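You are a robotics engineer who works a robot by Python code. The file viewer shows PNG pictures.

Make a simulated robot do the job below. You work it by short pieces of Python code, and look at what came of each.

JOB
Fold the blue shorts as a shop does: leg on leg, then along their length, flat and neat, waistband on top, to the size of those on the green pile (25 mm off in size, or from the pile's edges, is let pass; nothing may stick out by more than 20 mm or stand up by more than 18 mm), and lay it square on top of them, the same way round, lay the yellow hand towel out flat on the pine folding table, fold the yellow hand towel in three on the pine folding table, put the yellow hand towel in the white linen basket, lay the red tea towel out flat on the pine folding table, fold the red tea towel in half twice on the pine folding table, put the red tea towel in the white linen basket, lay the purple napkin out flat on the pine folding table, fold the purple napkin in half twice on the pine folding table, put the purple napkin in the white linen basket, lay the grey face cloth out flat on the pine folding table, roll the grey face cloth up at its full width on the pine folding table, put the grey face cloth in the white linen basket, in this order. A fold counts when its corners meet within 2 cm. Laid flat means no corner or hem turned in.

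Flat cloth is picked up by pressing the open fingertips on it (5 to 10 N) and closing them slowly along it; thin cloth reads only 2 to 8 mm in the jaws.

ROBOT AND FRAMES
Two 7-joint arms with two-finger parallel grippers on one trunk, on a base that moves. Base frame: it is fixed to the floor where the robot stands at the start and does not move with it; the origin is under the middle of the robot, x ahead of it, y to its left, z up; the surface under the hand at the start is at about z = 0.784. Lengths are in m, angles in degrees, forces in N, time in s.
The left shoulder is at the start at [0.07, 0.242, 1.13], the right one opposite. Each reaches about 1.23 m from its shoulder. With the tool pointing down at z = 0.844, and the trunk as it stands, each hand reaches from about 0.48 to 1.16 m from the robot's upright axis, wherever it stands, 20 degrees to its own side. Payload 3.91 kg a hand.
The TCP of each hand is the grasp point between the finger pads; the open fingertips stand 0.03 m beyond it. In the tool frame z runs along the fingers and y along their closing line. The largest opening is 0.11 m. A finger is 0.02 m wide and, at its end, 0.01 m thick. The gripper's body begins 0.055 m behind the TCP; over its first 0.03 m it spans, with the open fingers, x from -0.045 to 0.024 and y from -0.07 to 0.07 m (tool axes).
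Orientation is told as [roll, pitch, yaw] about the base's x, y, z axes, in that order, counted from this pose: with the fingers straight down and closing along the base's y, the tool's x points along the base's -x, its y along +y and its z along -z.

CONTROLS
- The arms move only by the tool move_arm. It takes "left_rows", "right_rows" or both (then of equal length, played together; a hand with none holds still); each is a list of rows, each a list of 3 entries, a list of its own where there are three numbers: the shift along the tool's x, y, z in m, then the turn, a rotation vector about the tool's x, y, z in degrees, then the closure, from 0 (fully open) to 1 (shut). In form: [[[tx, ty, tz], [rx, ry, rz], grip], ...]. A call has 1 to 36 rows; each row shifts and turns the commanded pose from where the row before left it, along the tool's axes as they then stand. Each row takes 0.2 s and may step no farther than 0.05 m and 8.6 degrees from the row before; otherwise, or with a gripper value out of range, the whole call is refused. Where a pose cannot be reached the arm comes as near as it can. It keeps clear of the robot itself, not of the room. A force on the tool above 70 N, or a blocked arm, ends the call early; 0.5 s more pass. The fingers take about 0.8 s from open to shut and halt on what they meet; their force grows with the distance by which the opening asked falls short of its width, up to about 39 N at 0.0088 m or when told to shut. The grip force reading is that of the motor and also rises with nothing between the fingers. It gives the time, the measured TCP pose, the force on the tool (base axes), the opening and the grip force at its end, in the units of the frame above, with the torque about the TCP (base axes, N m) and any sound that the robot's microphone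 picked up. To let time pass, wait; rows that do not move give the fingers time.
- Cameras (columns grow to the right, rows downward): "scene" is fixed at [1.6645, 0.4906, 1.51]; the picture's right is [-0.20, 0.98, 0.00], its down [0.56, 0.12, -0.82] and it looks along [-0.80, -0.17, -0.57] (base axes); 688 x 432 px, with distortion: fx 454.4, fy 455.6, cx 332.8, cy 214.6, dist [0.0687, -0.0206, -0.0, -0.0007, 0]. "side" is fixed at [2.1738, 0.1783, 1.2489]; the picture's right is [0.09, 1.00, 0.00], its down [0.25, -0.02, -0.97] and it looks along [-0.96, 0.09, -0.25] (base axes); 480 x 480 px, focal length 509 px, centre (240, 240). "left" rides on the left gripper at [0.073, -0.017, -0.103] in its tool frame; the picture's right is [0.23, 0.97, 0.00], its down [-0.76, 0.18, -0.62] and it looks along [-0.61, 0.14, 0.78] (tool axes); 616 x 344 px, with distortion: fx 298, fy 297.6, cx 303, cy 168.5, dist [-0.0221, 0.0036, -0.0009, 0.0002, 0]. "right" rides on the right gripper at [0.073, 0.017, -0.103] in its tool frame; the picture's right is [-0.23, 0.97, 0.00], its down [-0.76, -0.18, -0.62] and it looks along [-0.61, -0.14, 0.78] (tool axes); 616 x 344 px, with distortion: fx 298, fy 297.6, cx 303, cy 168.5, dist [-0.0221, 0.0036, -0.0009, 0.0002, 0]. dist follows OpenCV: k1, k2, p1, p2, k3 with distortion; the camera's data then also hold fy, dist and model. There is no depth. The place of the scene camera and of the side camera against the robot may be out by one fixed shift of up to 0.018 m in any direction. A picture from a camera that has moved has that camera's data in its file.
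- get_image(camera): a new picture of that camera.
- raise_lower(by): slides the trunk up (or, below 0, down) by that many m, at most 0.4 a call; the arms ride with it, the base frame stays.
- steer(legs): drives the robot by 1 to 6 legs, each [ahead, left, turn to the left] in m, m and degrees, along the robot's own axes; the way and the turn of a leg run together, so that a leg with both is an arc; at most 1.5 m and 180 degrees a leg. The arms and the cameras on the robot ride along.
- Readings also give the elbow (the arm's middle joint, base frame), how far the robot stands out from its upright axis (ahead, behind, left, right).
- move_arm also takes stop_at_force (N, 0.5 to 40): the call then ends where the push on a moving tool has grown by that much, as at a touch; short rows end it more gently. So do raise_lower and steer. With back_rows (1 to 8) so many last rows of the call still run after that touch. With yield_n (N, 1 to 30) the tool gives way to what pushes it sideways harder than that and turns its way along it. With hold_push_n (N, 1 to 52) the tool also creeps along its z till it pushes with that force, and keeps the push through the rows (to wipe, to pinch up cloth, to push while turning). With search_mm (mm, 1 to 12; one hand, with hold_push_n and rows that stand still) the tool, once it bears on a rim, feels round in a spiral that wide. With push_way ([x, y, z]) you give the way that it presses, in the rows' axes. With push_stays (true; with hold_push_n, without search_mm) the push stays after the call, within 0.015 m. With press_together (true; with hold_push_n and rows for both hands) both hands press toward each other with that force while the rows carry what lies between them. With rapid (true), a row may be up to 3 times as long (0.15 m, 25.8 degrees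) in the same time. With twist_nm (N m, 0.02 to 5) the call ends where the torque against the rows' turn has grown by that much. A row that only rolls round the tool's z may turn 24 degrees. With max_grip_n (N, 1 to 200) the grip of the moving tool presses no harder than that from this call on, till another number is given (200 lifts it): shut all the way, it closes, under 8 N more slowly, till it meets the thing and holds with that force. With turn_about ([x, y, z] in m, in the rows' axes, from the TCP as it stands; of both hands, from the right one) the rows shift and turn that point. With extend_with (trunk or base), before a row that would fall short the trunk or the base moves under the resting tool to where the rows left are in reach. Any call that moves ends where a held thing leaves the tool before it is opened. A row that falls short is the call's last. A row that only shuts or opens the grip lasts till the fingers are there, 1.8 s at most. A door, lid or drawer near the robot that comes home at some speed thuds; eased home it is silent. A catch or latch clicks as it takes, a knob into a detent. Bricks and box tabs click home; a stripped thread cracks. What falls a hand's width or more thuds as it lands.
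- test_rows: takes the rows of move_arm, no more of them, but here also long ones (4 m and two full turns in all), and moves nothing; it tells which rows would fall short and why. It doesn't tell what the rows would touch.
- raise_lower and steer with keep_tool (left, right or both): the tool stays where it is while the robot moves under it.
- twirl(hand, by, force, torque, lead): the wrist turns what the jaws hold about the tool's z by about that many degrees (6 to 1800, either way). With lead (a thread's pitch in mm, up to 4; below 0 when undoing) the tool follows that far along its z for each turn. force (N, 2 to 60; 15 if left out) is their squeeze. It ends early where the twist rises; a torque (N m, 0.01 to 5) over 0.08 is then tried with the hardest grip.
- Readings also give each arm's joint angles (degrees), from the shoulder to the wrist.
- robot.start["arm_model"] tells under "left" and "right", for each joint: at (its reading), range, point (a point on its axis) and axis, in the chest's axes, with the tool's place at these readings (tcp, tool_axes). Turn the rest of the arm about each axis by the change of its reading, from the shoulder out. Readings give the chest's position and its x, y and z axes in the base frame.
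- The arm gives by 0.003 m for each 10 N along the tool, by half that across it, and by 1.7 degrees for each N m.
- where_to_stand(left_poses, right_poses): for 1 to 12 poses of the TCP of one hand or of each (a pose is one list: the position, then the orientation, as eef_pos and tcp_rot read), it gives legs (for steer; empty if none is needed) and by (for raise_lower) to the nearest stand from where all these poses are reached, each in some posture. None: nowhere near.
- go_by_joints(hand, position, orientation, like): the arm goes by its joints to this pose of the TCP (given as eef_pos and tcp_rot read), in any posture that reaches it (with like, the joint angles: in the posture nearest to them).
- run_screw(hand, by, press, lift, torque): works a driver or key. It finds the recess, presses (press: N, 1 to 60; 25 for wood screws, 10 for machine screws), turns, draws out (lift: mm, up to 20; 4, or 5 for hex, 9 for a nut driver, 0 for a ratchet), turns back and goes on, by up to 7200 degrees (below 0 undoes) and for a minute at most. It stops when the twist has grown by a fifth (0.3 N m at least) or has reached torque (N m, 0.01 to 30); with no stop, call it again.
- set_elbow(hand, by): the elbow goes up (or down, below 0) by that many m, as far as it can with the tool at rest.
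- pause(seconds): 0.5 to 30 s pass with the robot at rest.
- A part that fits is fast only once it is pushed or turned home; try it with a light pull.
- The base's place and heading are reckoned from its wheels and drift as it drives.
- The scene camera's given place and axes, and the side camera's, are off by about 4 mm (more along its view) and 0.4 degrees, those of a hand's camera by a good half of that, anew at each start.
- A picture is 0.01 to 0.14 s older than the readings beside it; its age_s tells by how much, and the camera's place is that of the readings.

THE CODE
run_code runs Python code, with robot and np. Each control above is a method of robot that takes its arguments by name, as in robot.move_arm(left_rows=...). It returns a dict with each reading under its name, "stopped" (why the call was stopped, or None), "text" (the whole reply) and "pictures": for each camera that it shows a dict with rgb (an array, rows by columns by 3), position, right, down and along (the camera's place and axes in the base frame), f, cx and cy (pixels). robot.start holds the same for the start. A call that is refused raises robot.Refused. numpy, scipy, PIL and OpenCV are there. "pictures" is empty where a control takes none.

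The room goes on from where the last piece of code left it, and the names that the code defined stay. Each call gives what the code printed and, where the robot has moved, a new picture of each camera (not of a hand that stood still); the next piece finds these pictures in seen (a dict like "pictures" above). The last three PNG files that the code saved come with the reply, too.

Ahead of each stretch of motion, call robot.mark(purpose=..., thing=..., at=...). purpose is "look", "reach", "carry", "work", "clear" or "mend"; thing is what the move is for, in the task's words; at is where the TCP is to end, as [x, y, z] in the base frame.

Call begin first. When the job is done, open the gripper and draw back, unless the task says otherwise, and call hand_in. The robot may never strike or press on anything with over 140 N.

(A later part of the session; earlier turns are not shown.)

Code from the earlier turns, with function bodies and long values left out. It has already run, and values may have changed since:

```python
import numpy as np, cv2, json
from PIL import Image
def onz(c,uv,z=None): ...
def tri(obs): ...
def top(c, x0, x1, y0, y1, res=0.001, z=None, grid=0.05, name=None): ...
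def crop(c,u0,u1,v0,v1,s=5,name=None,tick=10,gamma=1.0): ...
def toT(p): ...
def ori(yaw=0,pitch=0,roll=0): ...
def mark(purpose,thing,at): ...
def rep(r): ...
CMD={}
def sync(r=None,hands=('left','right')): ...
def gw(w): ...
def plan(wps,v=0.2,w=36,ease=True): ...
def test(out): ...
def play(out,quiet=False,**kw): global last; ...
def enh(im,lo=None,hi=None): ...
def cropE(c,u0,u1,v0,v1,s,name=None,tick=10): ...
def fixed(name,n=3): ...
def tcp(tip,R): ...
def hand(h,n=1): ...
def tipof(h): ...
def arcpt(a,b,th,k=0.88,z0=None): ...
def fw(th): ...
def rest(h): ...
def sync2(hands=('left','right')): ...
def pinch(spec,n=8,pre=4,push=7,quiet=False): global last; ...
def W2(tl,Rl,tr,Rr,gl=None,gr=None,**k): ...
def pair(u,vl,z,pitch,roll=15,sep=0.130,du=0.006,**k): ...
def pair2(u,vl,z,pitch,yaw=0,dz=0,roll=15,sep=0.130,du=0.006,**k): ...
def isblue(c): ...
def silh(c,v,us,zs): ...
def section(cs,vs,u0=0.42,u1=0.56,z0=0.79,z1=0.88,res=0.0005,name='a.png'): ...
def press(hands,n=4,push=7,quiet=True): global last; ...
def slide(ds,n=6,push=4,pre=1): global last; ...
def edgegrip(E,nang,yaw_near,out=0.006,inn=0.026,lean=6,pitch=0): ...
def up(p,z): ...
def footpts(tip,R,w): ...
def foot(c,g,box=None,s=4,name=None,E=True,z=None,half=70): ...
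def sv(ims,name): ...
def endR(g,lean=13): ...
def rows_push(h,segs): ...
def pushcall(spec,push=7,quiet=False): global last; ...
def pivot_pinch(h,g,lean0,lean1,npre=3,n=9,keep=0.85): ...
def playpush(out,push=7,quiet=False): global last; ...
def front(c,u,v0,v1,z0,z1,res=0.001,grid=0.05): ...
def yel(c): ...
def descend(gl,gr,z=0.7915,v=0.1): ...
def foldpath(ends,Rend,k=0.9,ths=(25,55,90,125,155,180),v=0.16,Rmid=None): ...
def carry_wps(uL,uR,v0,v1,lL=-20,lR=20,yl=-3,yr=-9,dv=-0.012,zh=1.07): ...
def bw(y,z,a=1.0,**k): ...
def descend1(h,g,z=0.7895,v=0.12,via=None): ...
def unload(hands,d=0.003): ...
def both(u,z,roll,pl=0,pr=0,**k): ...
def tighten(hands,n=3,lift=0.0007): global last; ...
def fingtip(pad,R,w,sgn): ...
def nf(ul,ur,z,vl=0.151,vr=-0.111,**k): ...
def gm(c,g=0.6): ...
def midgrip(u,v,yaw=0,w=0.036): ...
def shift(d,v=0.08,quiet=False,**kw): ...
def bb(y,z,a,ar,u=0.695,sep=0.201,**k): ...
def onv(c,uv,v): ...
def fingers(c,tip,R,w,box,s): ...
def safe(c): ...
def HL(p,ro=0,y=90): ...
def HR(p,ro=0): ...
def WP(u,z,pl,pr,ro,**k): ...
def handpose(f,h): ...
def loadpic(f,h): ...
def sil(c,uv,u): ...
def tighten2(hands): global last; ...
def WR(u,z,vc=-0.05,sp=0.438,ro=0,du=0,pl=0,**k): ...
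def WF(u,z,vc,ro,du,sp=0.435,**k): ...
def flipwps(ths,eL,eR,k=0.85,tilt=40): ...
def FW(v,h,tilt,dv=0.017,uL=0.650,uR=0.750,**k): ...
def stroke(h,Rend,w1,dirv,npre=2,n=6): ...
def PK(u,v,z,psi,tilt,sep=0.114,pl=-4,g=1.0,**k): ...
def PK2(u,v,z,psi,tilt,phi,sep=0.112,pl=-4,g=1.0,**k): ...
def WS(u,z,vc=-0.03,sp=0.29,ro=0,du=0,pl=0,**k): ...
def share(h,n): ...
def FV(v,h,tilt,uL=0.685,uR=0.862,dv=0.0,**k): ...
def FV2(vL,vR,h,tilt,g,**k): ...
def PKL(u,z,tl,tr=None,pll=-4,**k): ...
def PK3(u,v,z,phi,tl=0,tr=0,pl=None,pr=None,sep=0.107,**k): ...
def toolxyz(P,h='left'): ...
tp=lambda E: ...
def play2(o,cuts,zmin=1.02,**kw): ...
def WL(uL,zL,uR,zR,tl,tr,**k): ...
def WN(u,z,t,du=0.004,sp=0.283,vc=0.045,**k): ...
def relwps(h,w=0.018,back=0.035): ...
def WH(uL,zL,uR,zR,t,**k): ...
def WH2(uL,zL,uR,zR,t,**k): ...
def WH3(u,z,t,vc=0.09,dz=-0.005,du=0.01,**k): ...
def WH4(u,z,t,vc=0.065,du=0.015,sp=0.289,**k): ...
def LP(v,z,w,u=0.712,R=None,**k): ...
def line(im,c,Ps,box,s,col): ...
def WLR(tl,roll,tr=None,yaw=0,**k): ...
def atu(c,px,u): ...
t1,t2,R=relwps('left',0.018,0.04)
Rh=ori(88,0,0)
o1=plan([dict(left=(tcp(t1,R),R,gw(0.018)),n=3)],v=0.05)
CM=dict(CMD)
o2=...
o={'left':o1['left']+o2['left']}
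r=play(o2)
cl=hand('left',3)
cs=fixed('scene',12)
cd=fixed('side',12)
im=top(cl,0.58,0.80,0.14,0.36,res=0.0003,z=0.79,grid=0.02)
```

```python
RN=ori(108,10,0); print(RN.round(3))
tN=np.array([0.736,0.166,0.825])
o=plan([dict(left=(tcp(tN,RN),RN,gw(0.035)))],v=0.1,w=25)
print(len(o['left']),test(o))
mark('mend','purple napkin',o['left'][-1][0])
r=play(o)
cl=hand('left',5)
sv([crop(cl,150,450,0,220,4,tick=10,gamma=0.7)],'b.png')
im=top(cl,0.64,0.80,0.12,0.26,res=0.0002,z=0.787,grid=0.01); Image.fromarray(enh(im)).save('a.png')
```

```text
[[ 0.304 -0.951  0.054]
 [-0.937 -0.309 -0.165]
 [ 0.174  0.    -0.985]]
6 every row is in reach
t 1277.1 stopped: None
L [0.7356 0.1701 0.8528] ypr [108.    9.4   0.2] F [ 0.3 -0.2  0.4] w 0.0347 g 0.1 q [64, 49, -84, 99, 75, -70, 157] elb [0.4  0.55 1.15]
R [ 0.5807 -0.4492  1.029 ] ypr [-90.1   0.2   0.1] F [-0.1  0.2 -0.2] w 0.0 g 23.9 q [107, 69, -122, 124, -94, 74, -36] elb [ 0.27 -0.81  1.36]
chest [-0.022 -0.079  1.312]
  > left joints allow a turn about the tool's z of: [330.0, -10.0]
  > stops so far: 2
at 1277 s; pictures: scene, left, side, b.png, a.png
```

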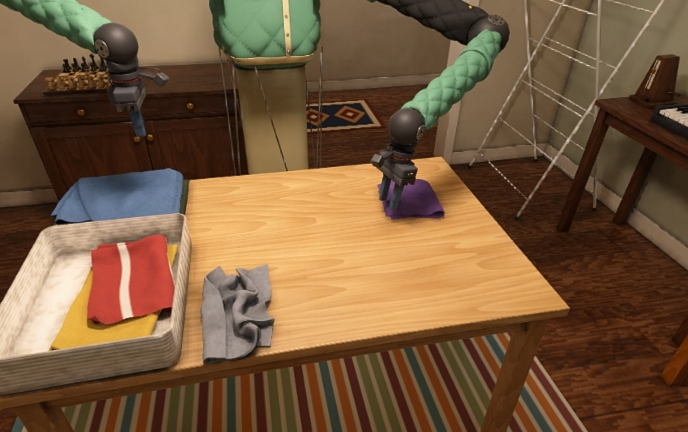

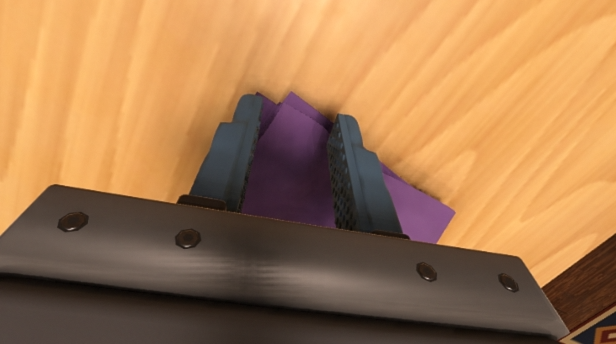

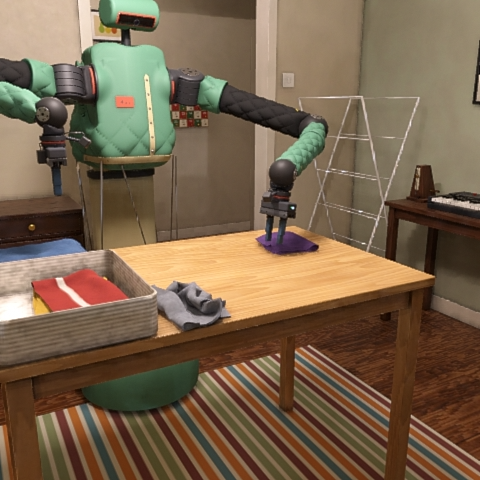

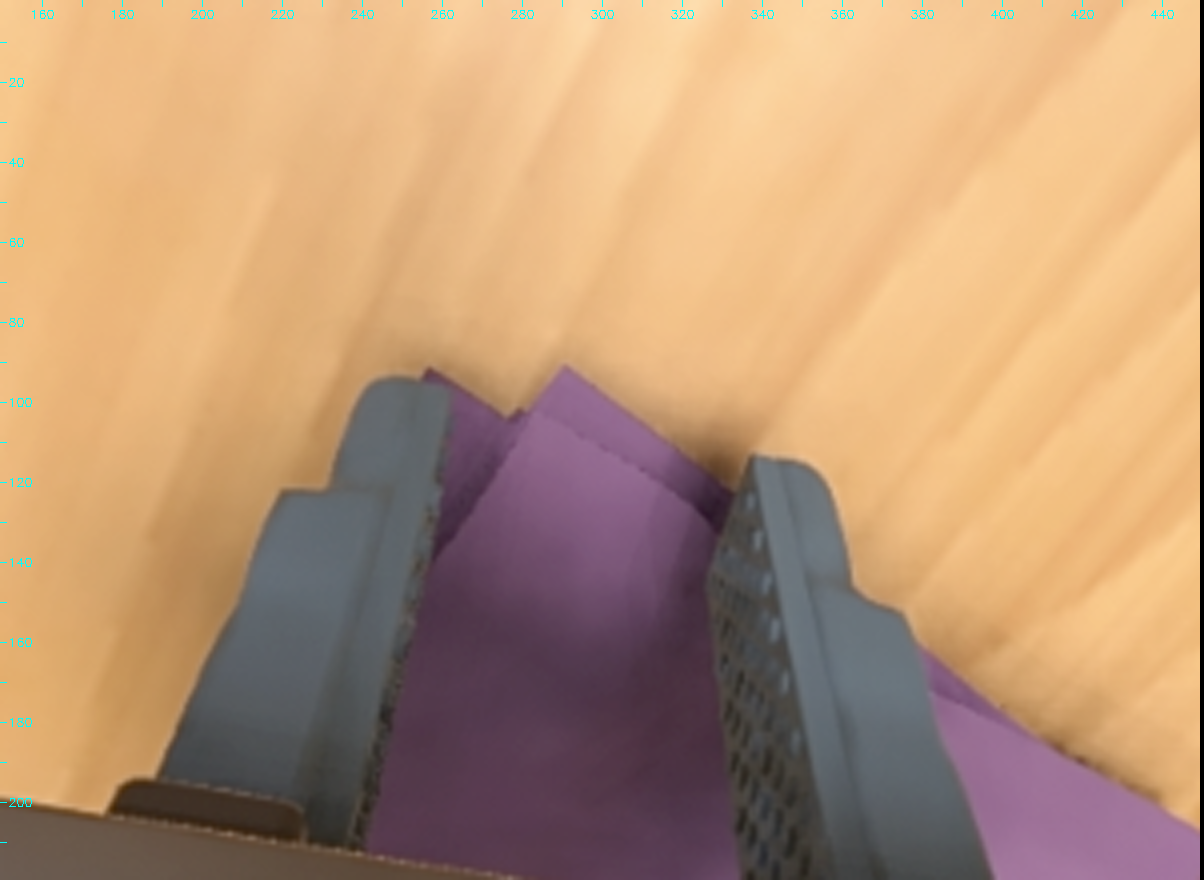

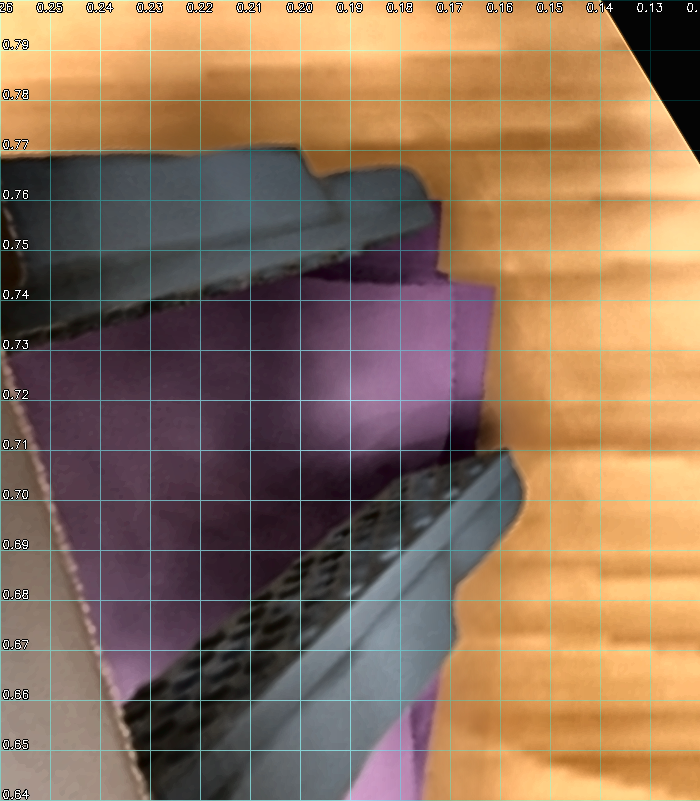

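```python
tN=np.array([0.7375,0.170,0.792])
o=plan([dict(left=(tcp(tN,RN),RN,None))],v=0.06)
mark('mend','purple napkin',o['left'][-1][0])
r=play(o,quiet=True)
press(['left'],n=5,push=6)
cl=hand('left',3)
im=top(cl,0.68,0.79,0.13,0.23,res=0.0002,z=0.787,grid=0.01); 
sv([crop(cl,200,400,30,180,4,tick=10,gamma=0.7),enh(im)],'b.png')
```

```text
! off left [ 0.0025 -0.0008 -0.0029] 0.7
[('left', array([0.7408, 0.1692, 0.7887]), array([-2.2,  0.4,  7.6]))]
at 1280 s; pictures: scene, left, side, b.png
```

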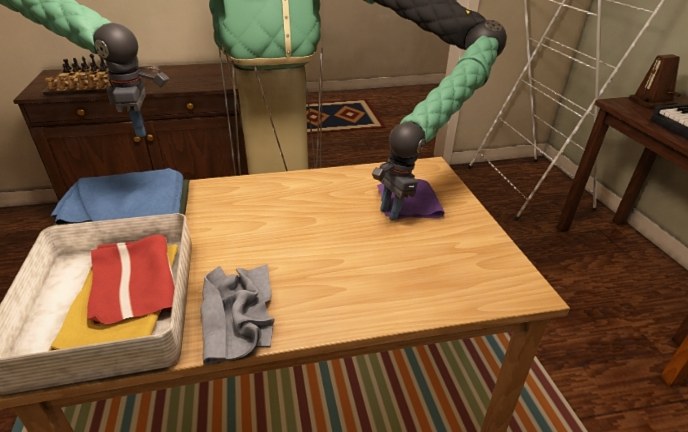

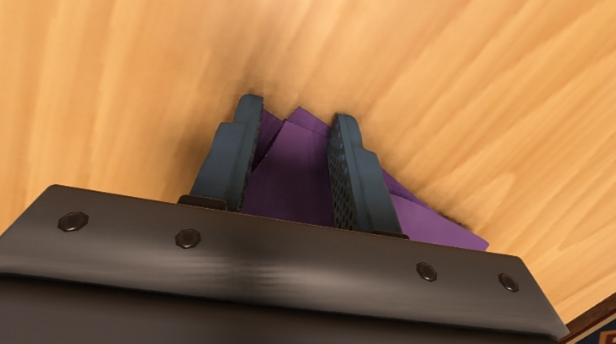

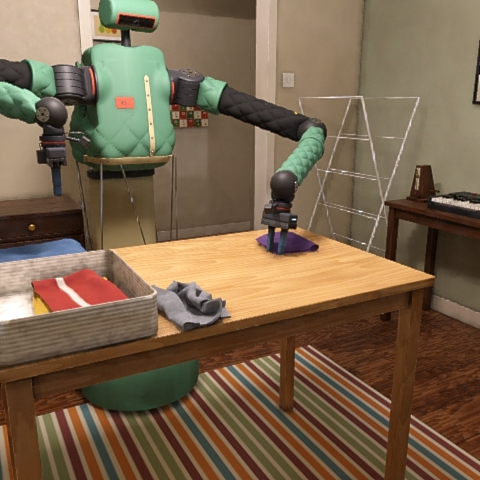

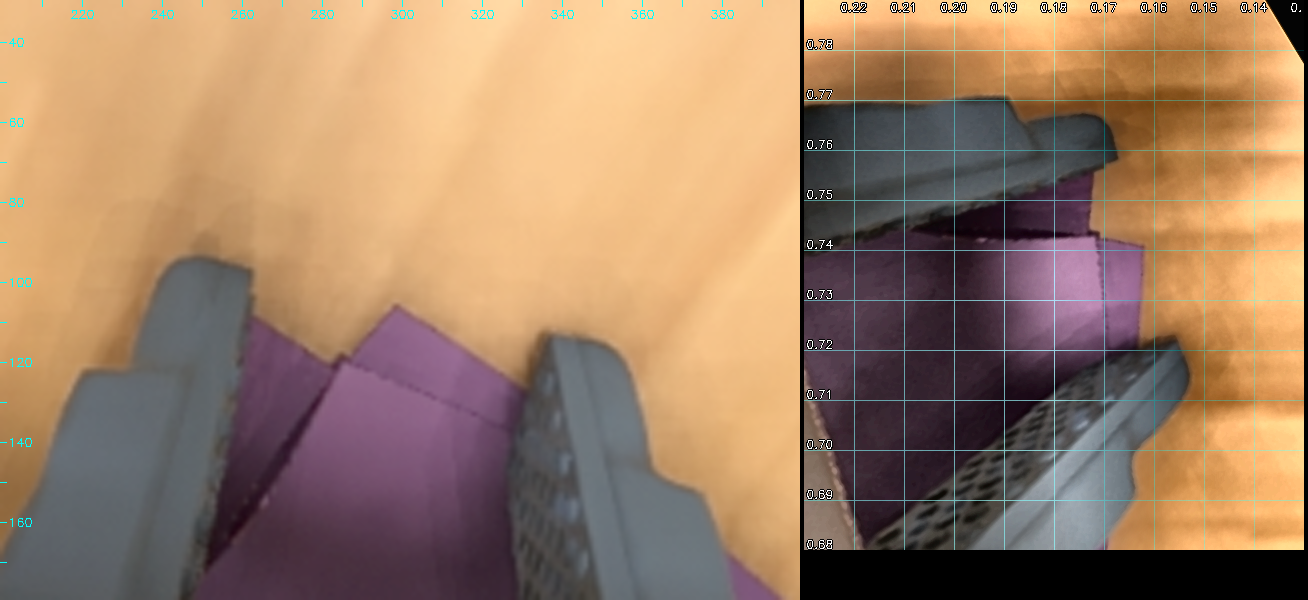

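```python
rows=[[[0,-0.0025,0],[0,0,0],gw(0.030)],[[0,-0.0025,0],[0,0,0],gw(0.025)],[[0,0,0],[0,0,0],gw(0.025)],[[0,0,0],[0,0,0],gw(0.025)]]
r=robot.move_arm(left_rows=rows,hold_push_n=6); last=r; CMD['left'][2]=gw(0.025); sync(r,['left']); rep(r)
cl=hand('left',3)
im=top(cl,0.68,0.79,0.13,0.23,res=0.0002,z=0.787,grid=0.01); 
sv([crop(cl,200,400,30,180,4,tick=10,gamma=0.7),enh(im)],'b.png')
```

```text
t 1280.5 stopped: None
L [0.7441 0.1744 0.8169] ypr [108.2   9.5   0.4] F [-1.4  0.6  6. ] w 0.0246 g 0.7 q [62, 48, -85, 96, 75, -68, 156] elb [0.4  0.54 1.13]
R [ 0.5812 -0.4498  1.0292] ypr [-90.1   0.2   0.1] F [-0.3  1.   0.6] w 0.0 g 24.2 q [108, 69, -122, 124, -93, 74, -36] elb [ 0.28 -0.81  1.36]
chest [-0.024 -0.079  1.309]
  > left joints allow a turn about the tool's z of: [330.0, -20.0]
  > stops so far: 2
at 1281 s; pictures: scene, left, side, b.png
```

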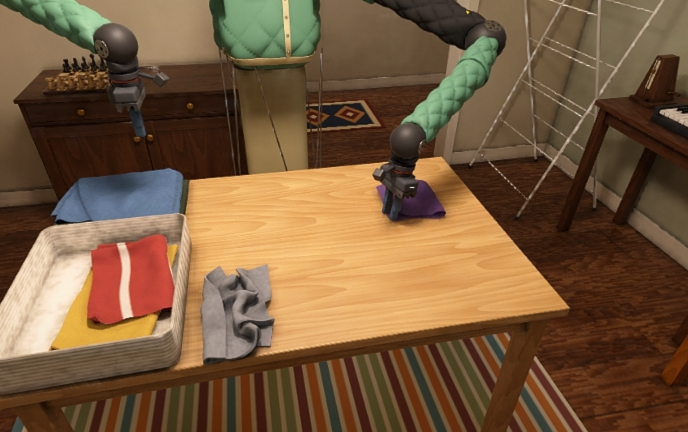

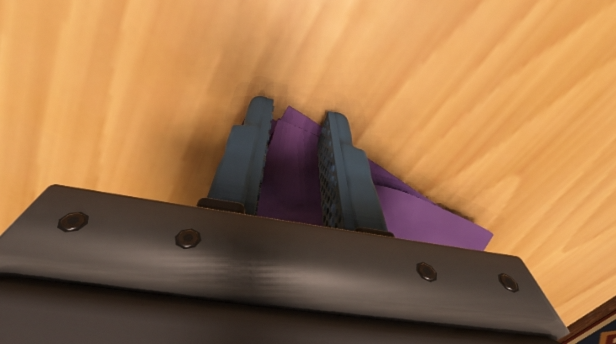

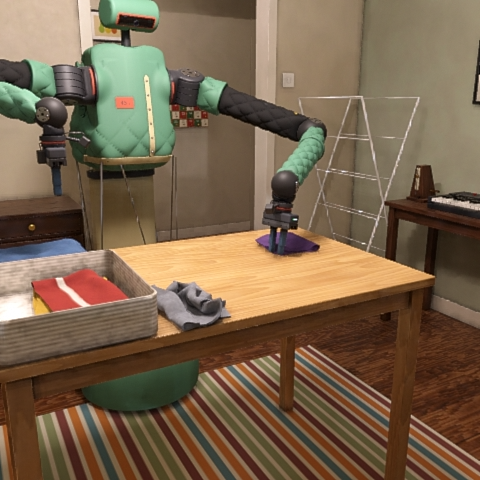

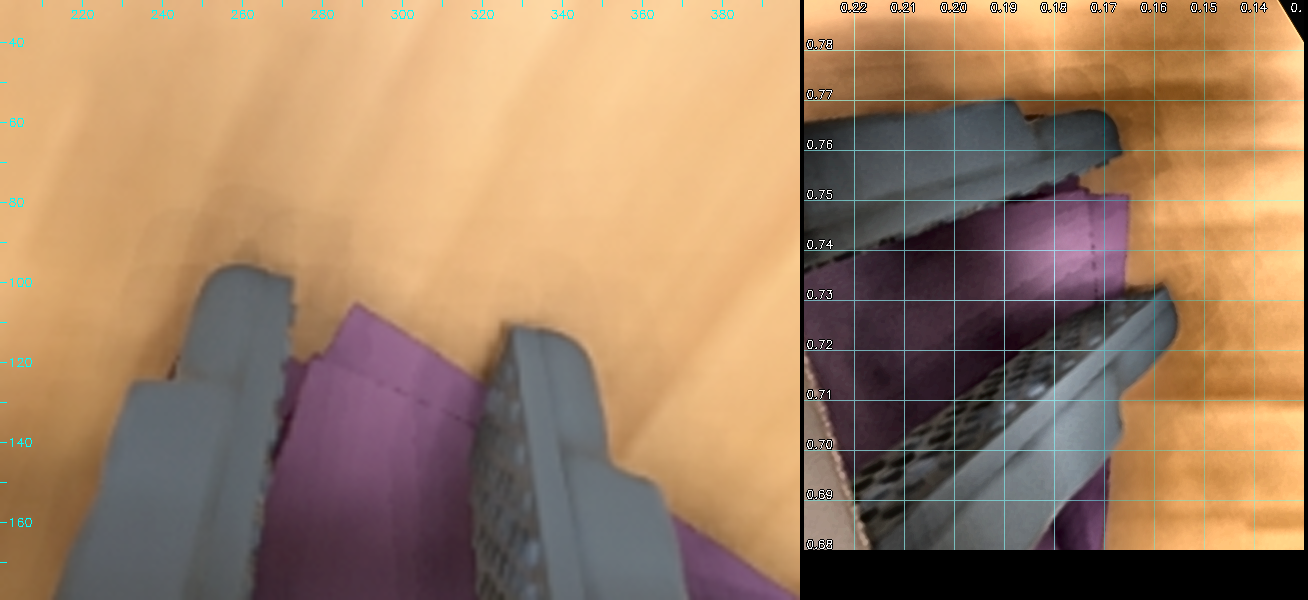

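```python
sync2(['left'])
RN2=ori(108,10,4); print(RN2.round(3))
tN=np.array([0.7455,0.1715,0.806])
o=plan([dict(left=(tcp(tipof('left')+[0,0,0.008],RN),RN,None)),dict(left=(tcp(tN,RN2),RN2,gw(0.036)),n=2)],v=0.05)
r=play(o)
cl=hand('left',1); cl=hand('left',3); cs=fixed('scene',5)
im=top(cl,0.68,0.79,0.13,0.23,res=0.0002,z=0.787,grid=0.01); 
sv([crop(cl,200,400,30,180,4,tick=10,gamma=0.7),enh(im)],'b.png'); sv([crop(cs,360,460,160,235,12,gamma=0.6)],'a.png')
```

```text
[[ 0.304 -0.952 -0.013]
 [-0.937 -0.297 -0.186]
 [ 0.174  0.069 -0.982]]
t 1281.7 stopped: None
L [0.7464 0.178  0.8335] ypr [107.9  10.3   3.7] F [ 0.8  0.3 -0.3] w 0.0359 g 0.0 q [63, 48, -84, 94, 79, -70, 152] elb [0.4  0.55 1.14]
R [ 0.5814 -0.4496  1.0293] ypr [-90.    0.2   0.1] F [-0.   0.4  0.3] w 0.0 g 24.3 q [108, 69, -122, 124, -93, 74, -36] elb [ 0.27 -0.81  1.36]
chest [-0.023 -0.079  1.31 ]
  > left joints allow a turn about the tool's z of: [320.0, -20.0]
  > stops so far: 2
at 1282 s; pictures: scene, left, side, b.png, a.png
```

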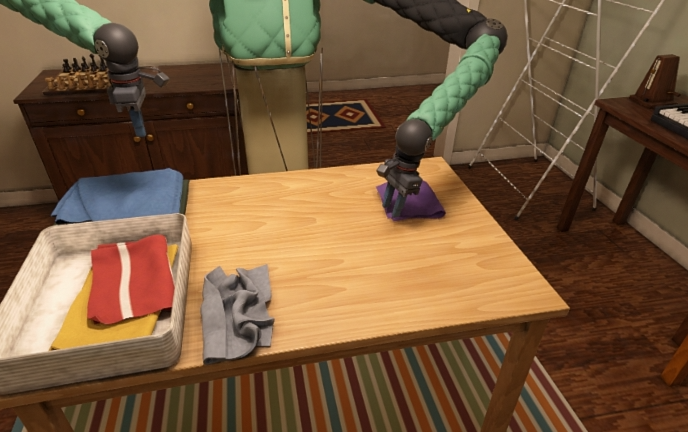

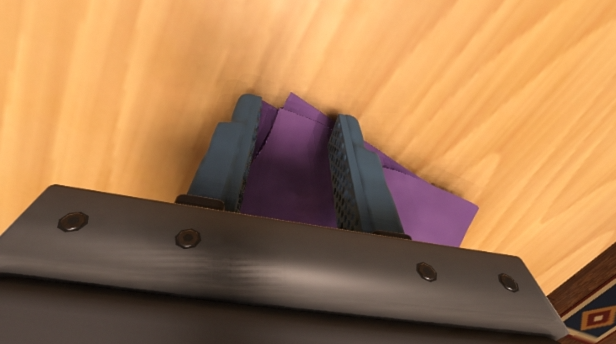

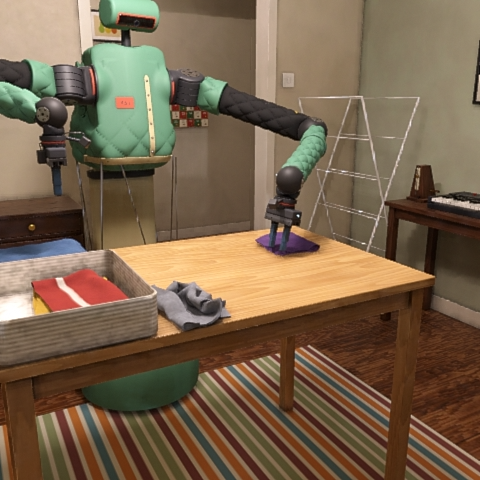

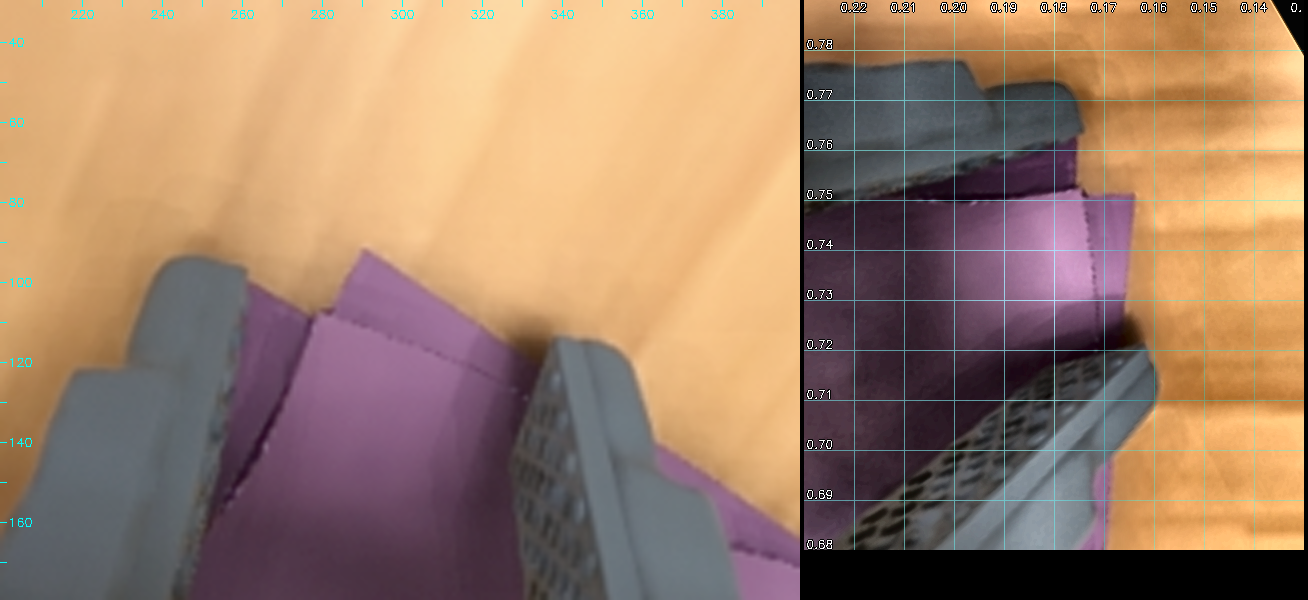

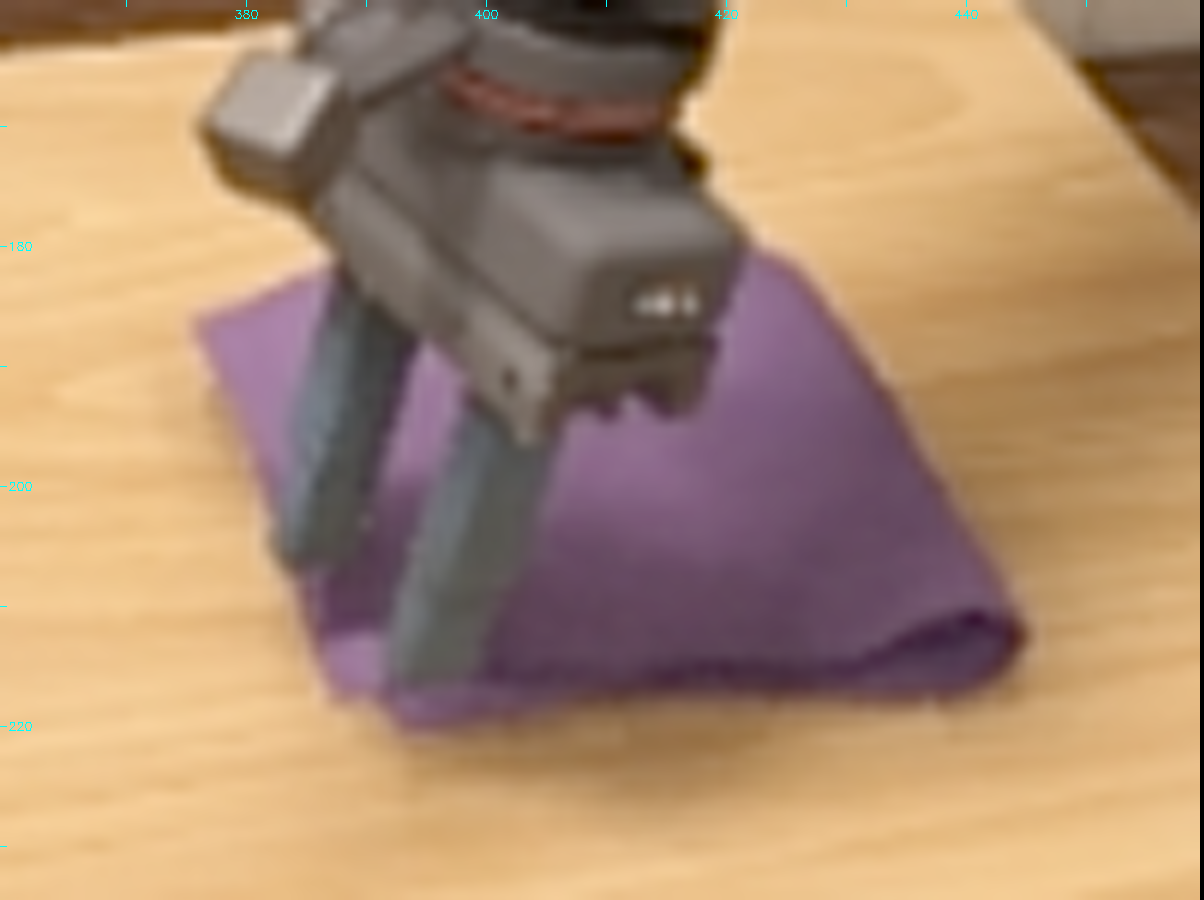

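```python
RN3=ori(108,10,1.5)
tN=np.array([0.7455,0.1705,0.793])
o=plan([dict(left=(tcp(tN,RN3),RN3,None))],v=0.04)
r=play(o,quiet=True)
press(['left'],n=5,push=7)
print([k for k in last if 'torq' in k], last.get('left_ft_torque'))
cl=hand('left',3)
im=top(cl,0.68,0.79,0.13,0.23,res=0.0002,z=0.787,grid=0.01); 
sv([crop(cl,200,400,30,180,4,tick=10,gamma=0.7),enh(im)],'b.png')
```

```text
[('left', array([0.7457, 0.1702, 0.7873]), array([-1.9,  0.6,  8.3]))]
['left_ft_torque', 'right_ft_torque'] [0.02, 0.16, -0.01]
at 1284 s; pictures: scene, left, side, b.png
```

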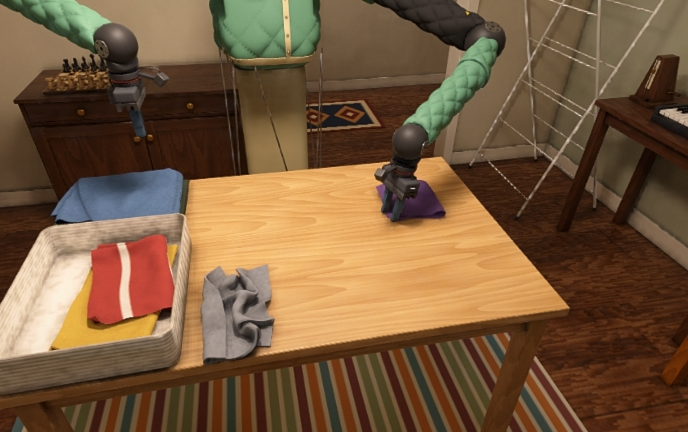

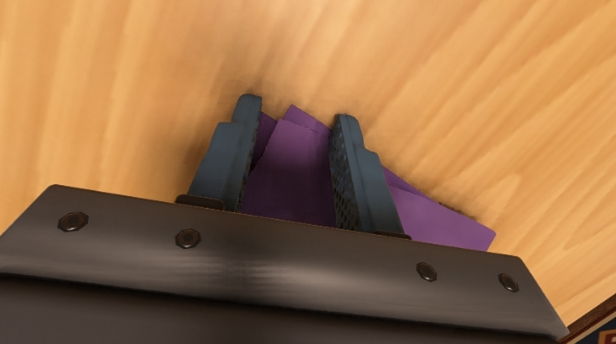

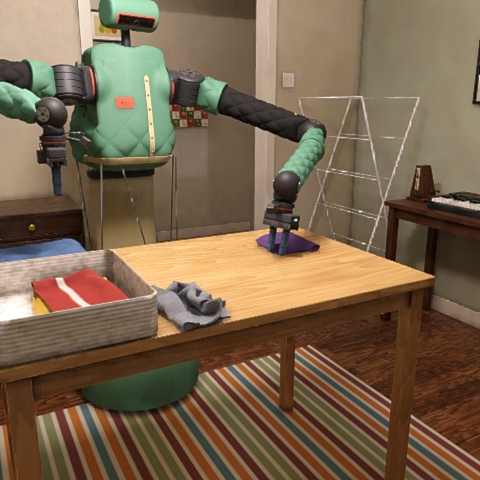

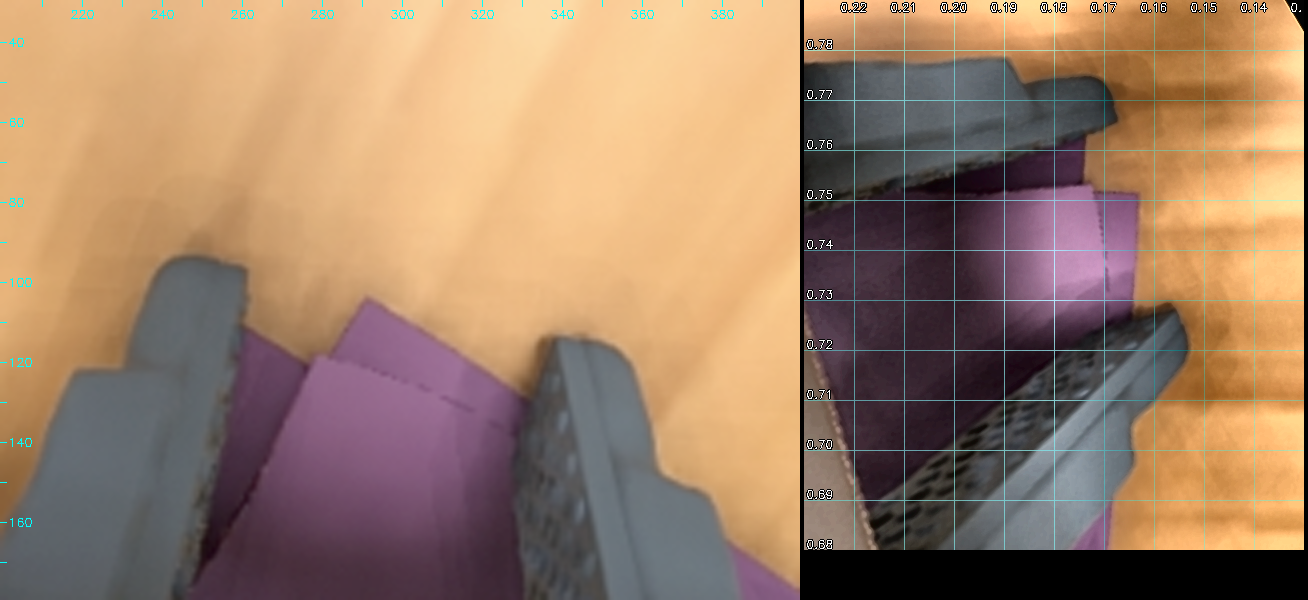

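```python
n=np.array([0.951,0.309,0]); print(share('left',n), toT(last['left_ft_torque']), toT(last['left_ft_force']))
```

```text
-0.006899921069589167 [ 0.07798857  0.14113038 -0.01      ] [-1.89410844  0.64988709  8.3       ]
at 1284 s; pictures: none, as the robot has not moved
```

```python
rows=[[[0,-0.0025,0],[0,0,0],gw(0.031)],[[0,-0.0025,0],[0,0,0],gw(0.026)],[[0,0,0],[0,0,0],gw(0.026)],[[0,0,0],[0,0,0],gw(0.026)]]
r=robot.move_arm(left_rows=rows,hold_push_n=8); last=r; CMD['left'][2]=gw(0.026); sync(r,['left']); rep(r); print(share('left',n))
cl=hand('left',3); cs=fixed('scene',5)
im=top(cl,0.68,0.79,0.13,0.23,res=0.0002,z=0.787,grid=0.01); 
sv([crop(cl,200,400,30,180,4,tick=10,gamma=0.7),enh(im)],'b.png'); sv([crop(cs,360,460,160,235,12,gamma=0.6)],'a.png')
```

```text
t 1284.7 stopped: None
L [0.7494 0.1746 0.8163] ypr [108.   10.4   1.4] F [-1.5 -0.2  7.6] w 0.0263 g 1.8 q [62, 48, -84, 94, 76, -68, 154] elb [0.4  0.54 1.12]
R [ 0.5812 -0.4498  1.0292] ypr [-90.1   0.2   0.1] F [ 0.6  0.3 -0.9] w 0.0 g 23.9 q [108, 69, -122, 124, -93, 74, -36] elb [ 0.28 -0.81  1.36]
chest [-0.024 -0.079  1.31 ]
  > left joints allow a turn about the tool's z of: [320.0, -20.0]
  > stops so far: 2
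-0.010161383062659058
at 1285 s; pictures: scene, left, side, b.png, a.png
```

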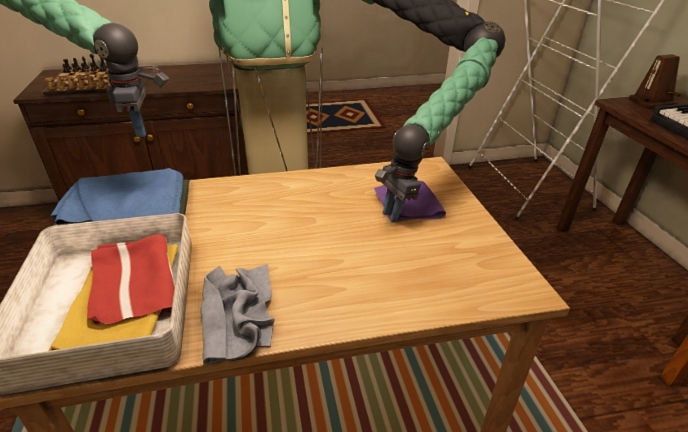

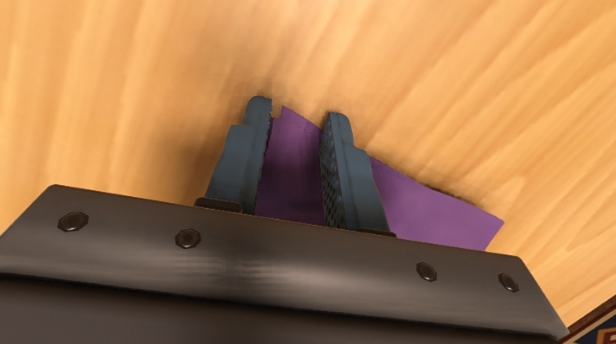

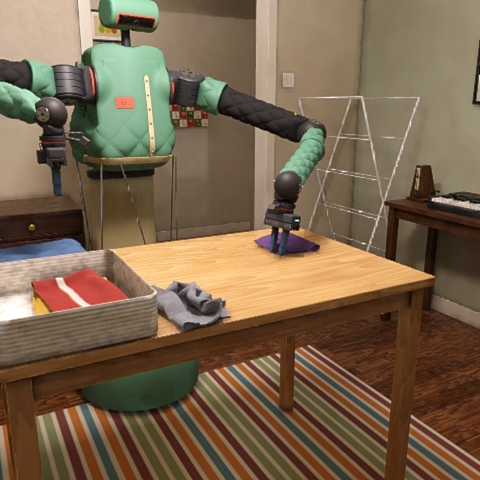

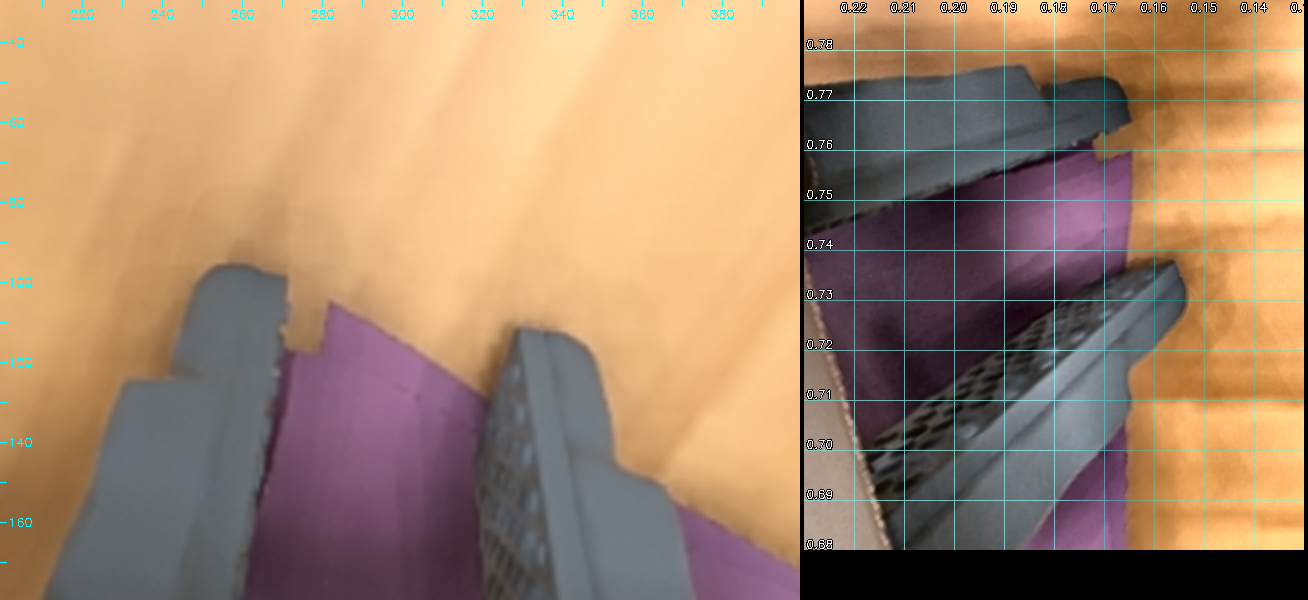

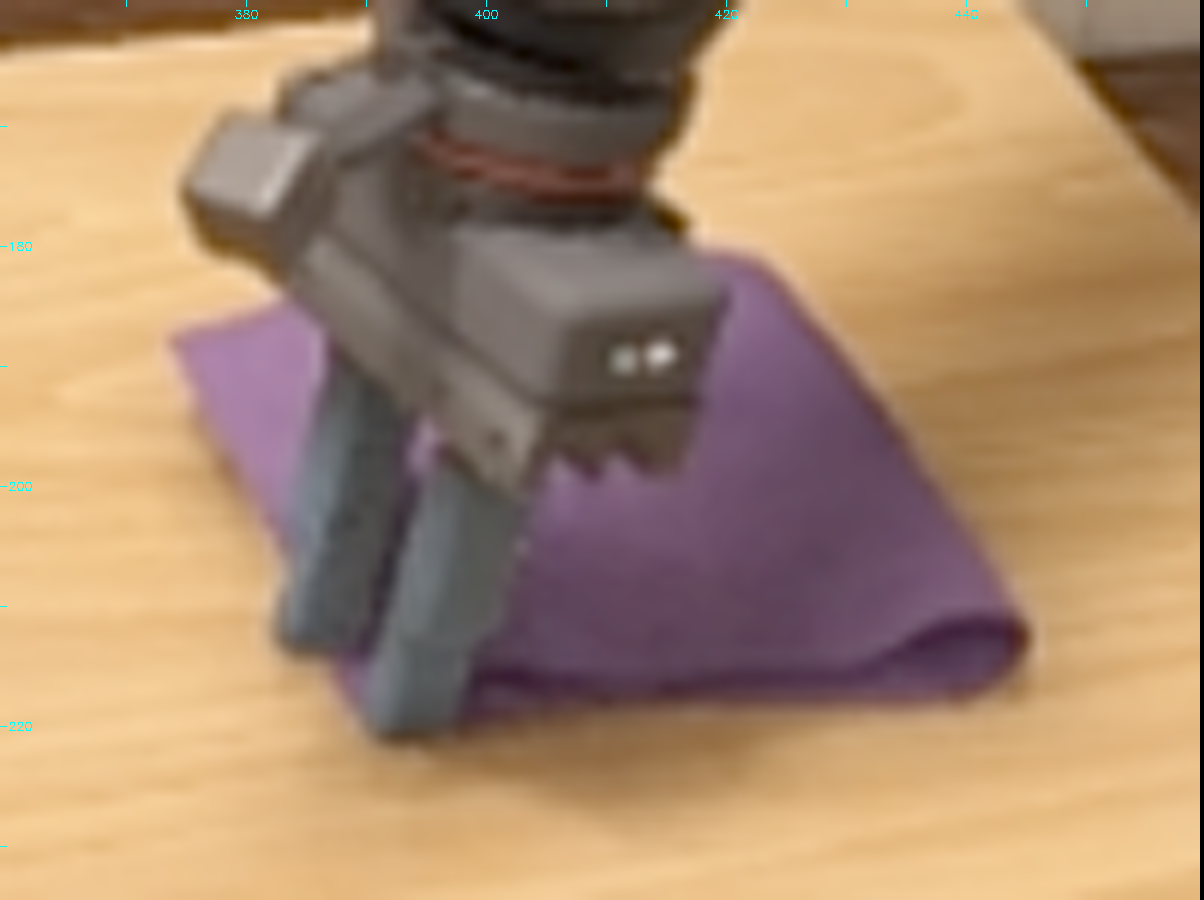

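```python
sync2(['left'])
RP=ori(100,4,0)
o=plan([dict(left=(tcp(tipof('left')+[0,0,0.012],RN3),RN3,None)),dict(left=(tcp((0.735,0.185,0.845),RP),RP,gw(0.06)))],v=0.08)
mark('reach','purple napkin',o['left'][-1][0])
r=play(o)
cl=hand('left',1); cl=hand('left',3); cs=fixed('scene',5)
im=top(cl,0.68,0.80,0.13,0.23,res=0.0002,z=0.787,grid=0.01); 
sv([crop(cl,180,380,0,150,4,tick=10,gamma=0.7),enh(im)],'b.png'); sv([crop(cs,360,460,160,235,12,gamma=0.6)],'a.png')
```

```text
t 1286.1 stopped: None
L [0.7349 0.1878 0.8732] ypr [100.    3.9  -0.3] F [ 0.5 -0.6 -0.7] w 0.0598 g 0.0 q [66, 50, -85, 99, 74, -76, 150] elb [0.4  0.56 1.16]
R [ 0.5813 -0.4496  1.0294] ypr [-90.1   0.2   0.1] F [0.  0.1 0.2] w 0.0 g 24.8 q [108, 69, -122, 124, -93, 74, -36] elb [ 0.28 -0.81  1.36]
chest [-0.024 -0.079  1.31 ]
  > left joints allow a turn about the tool's z of: [320.0, -20.0]
  > stops so far: 2
at 1286 s; pictures: scene, left, side, b.png, a.png
```

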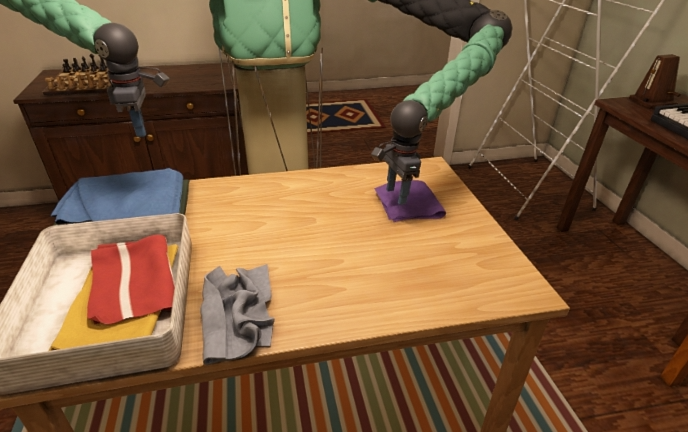

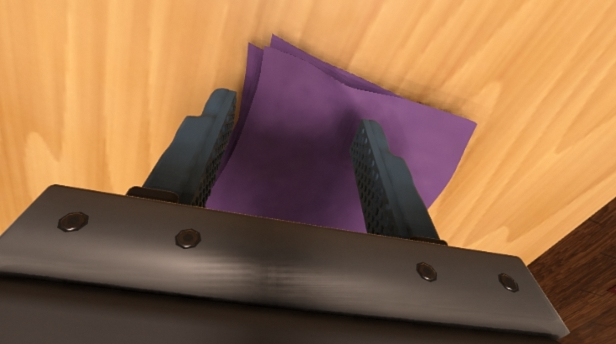

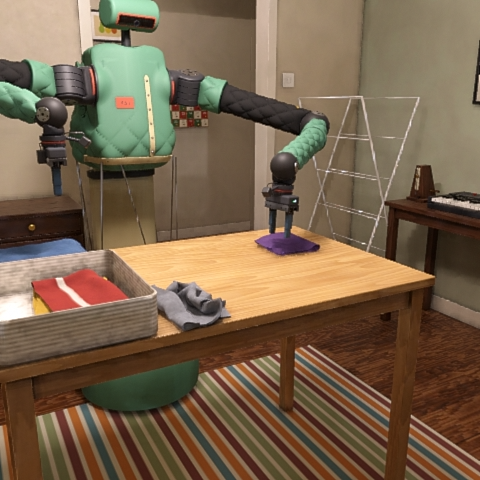

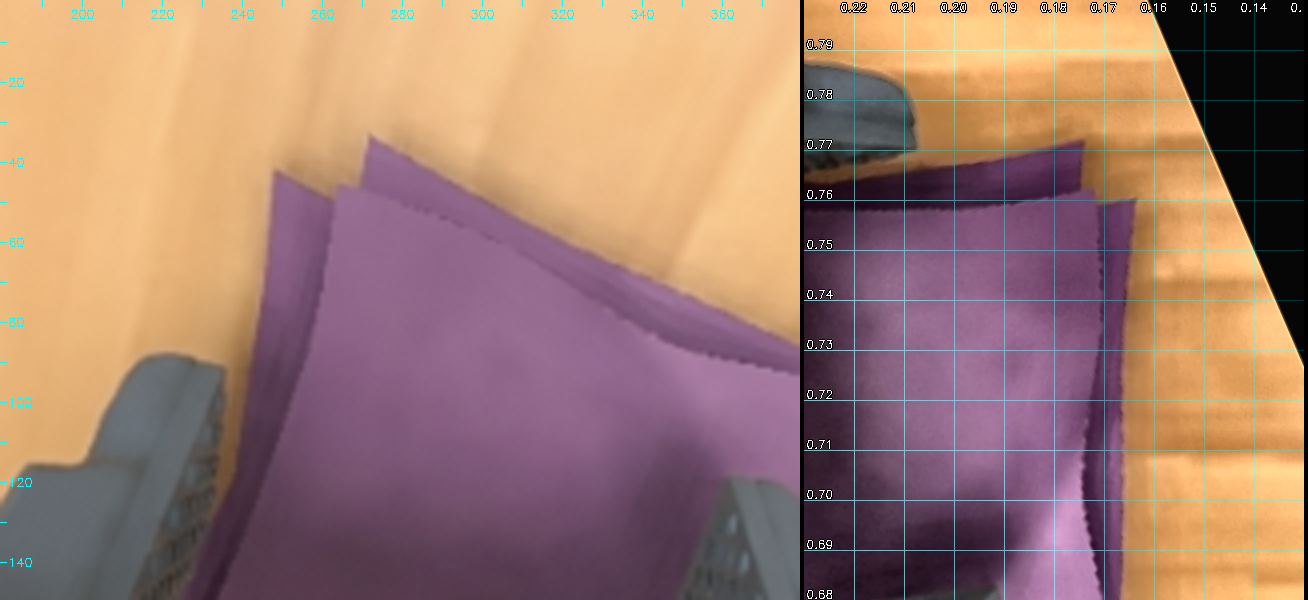

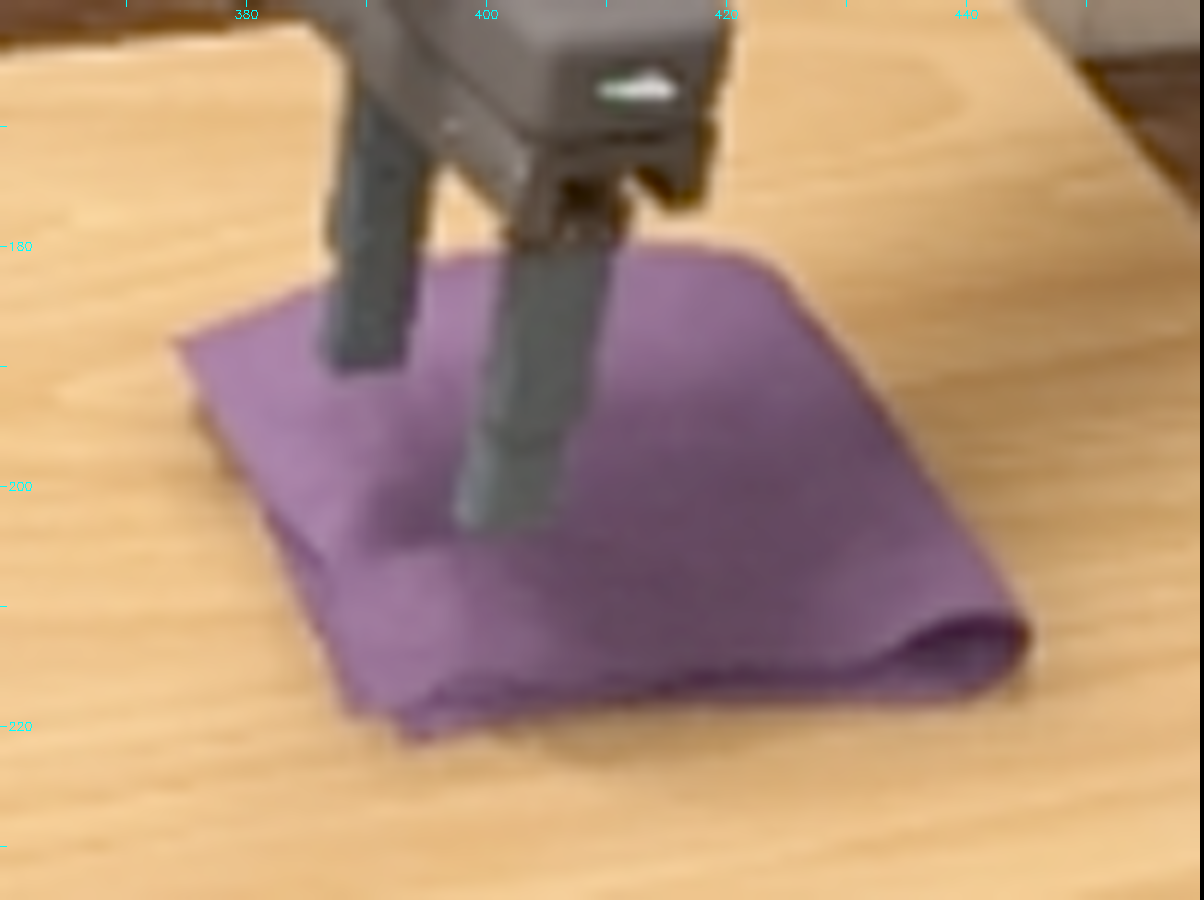

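```python
r=robot.pause(seconds=1.0)
RP=ori(94,0,0)
o=plan([dict(left=(tcp((0.698,0.218,0.815),RP),RP,gw(0.055))),dict(left=(tcp((0.694,0.222,0.795),RP),RP,None),v=0.05)],v=0.1)
mark('reach','purple napkin',o['left'][-1][0])
r=play(o,quiet=True)
press(['left'],n=5,push=5)
print(share('left',np.array([1.,0.07,0])))
cl=hand('left',3); cs=fixed('scene',5)
sv([crop(cl,0,616,0,344,2,tick=20,gamma=0.7)],'b.png'); sv([crop(cs,360,460,160,235,12,gamma=0.6)],'a.png')
```

```text
! off left [ 0.0021  0.0027 -0.003 ] 0.6
[('left', array([0.6957, 0.2253, 0.7856]), array([-0.5, -0.4,  4.6]))]
-0.00972960068103013
at 1290 s; pictures: scene, left, side, b.png, a.png
```

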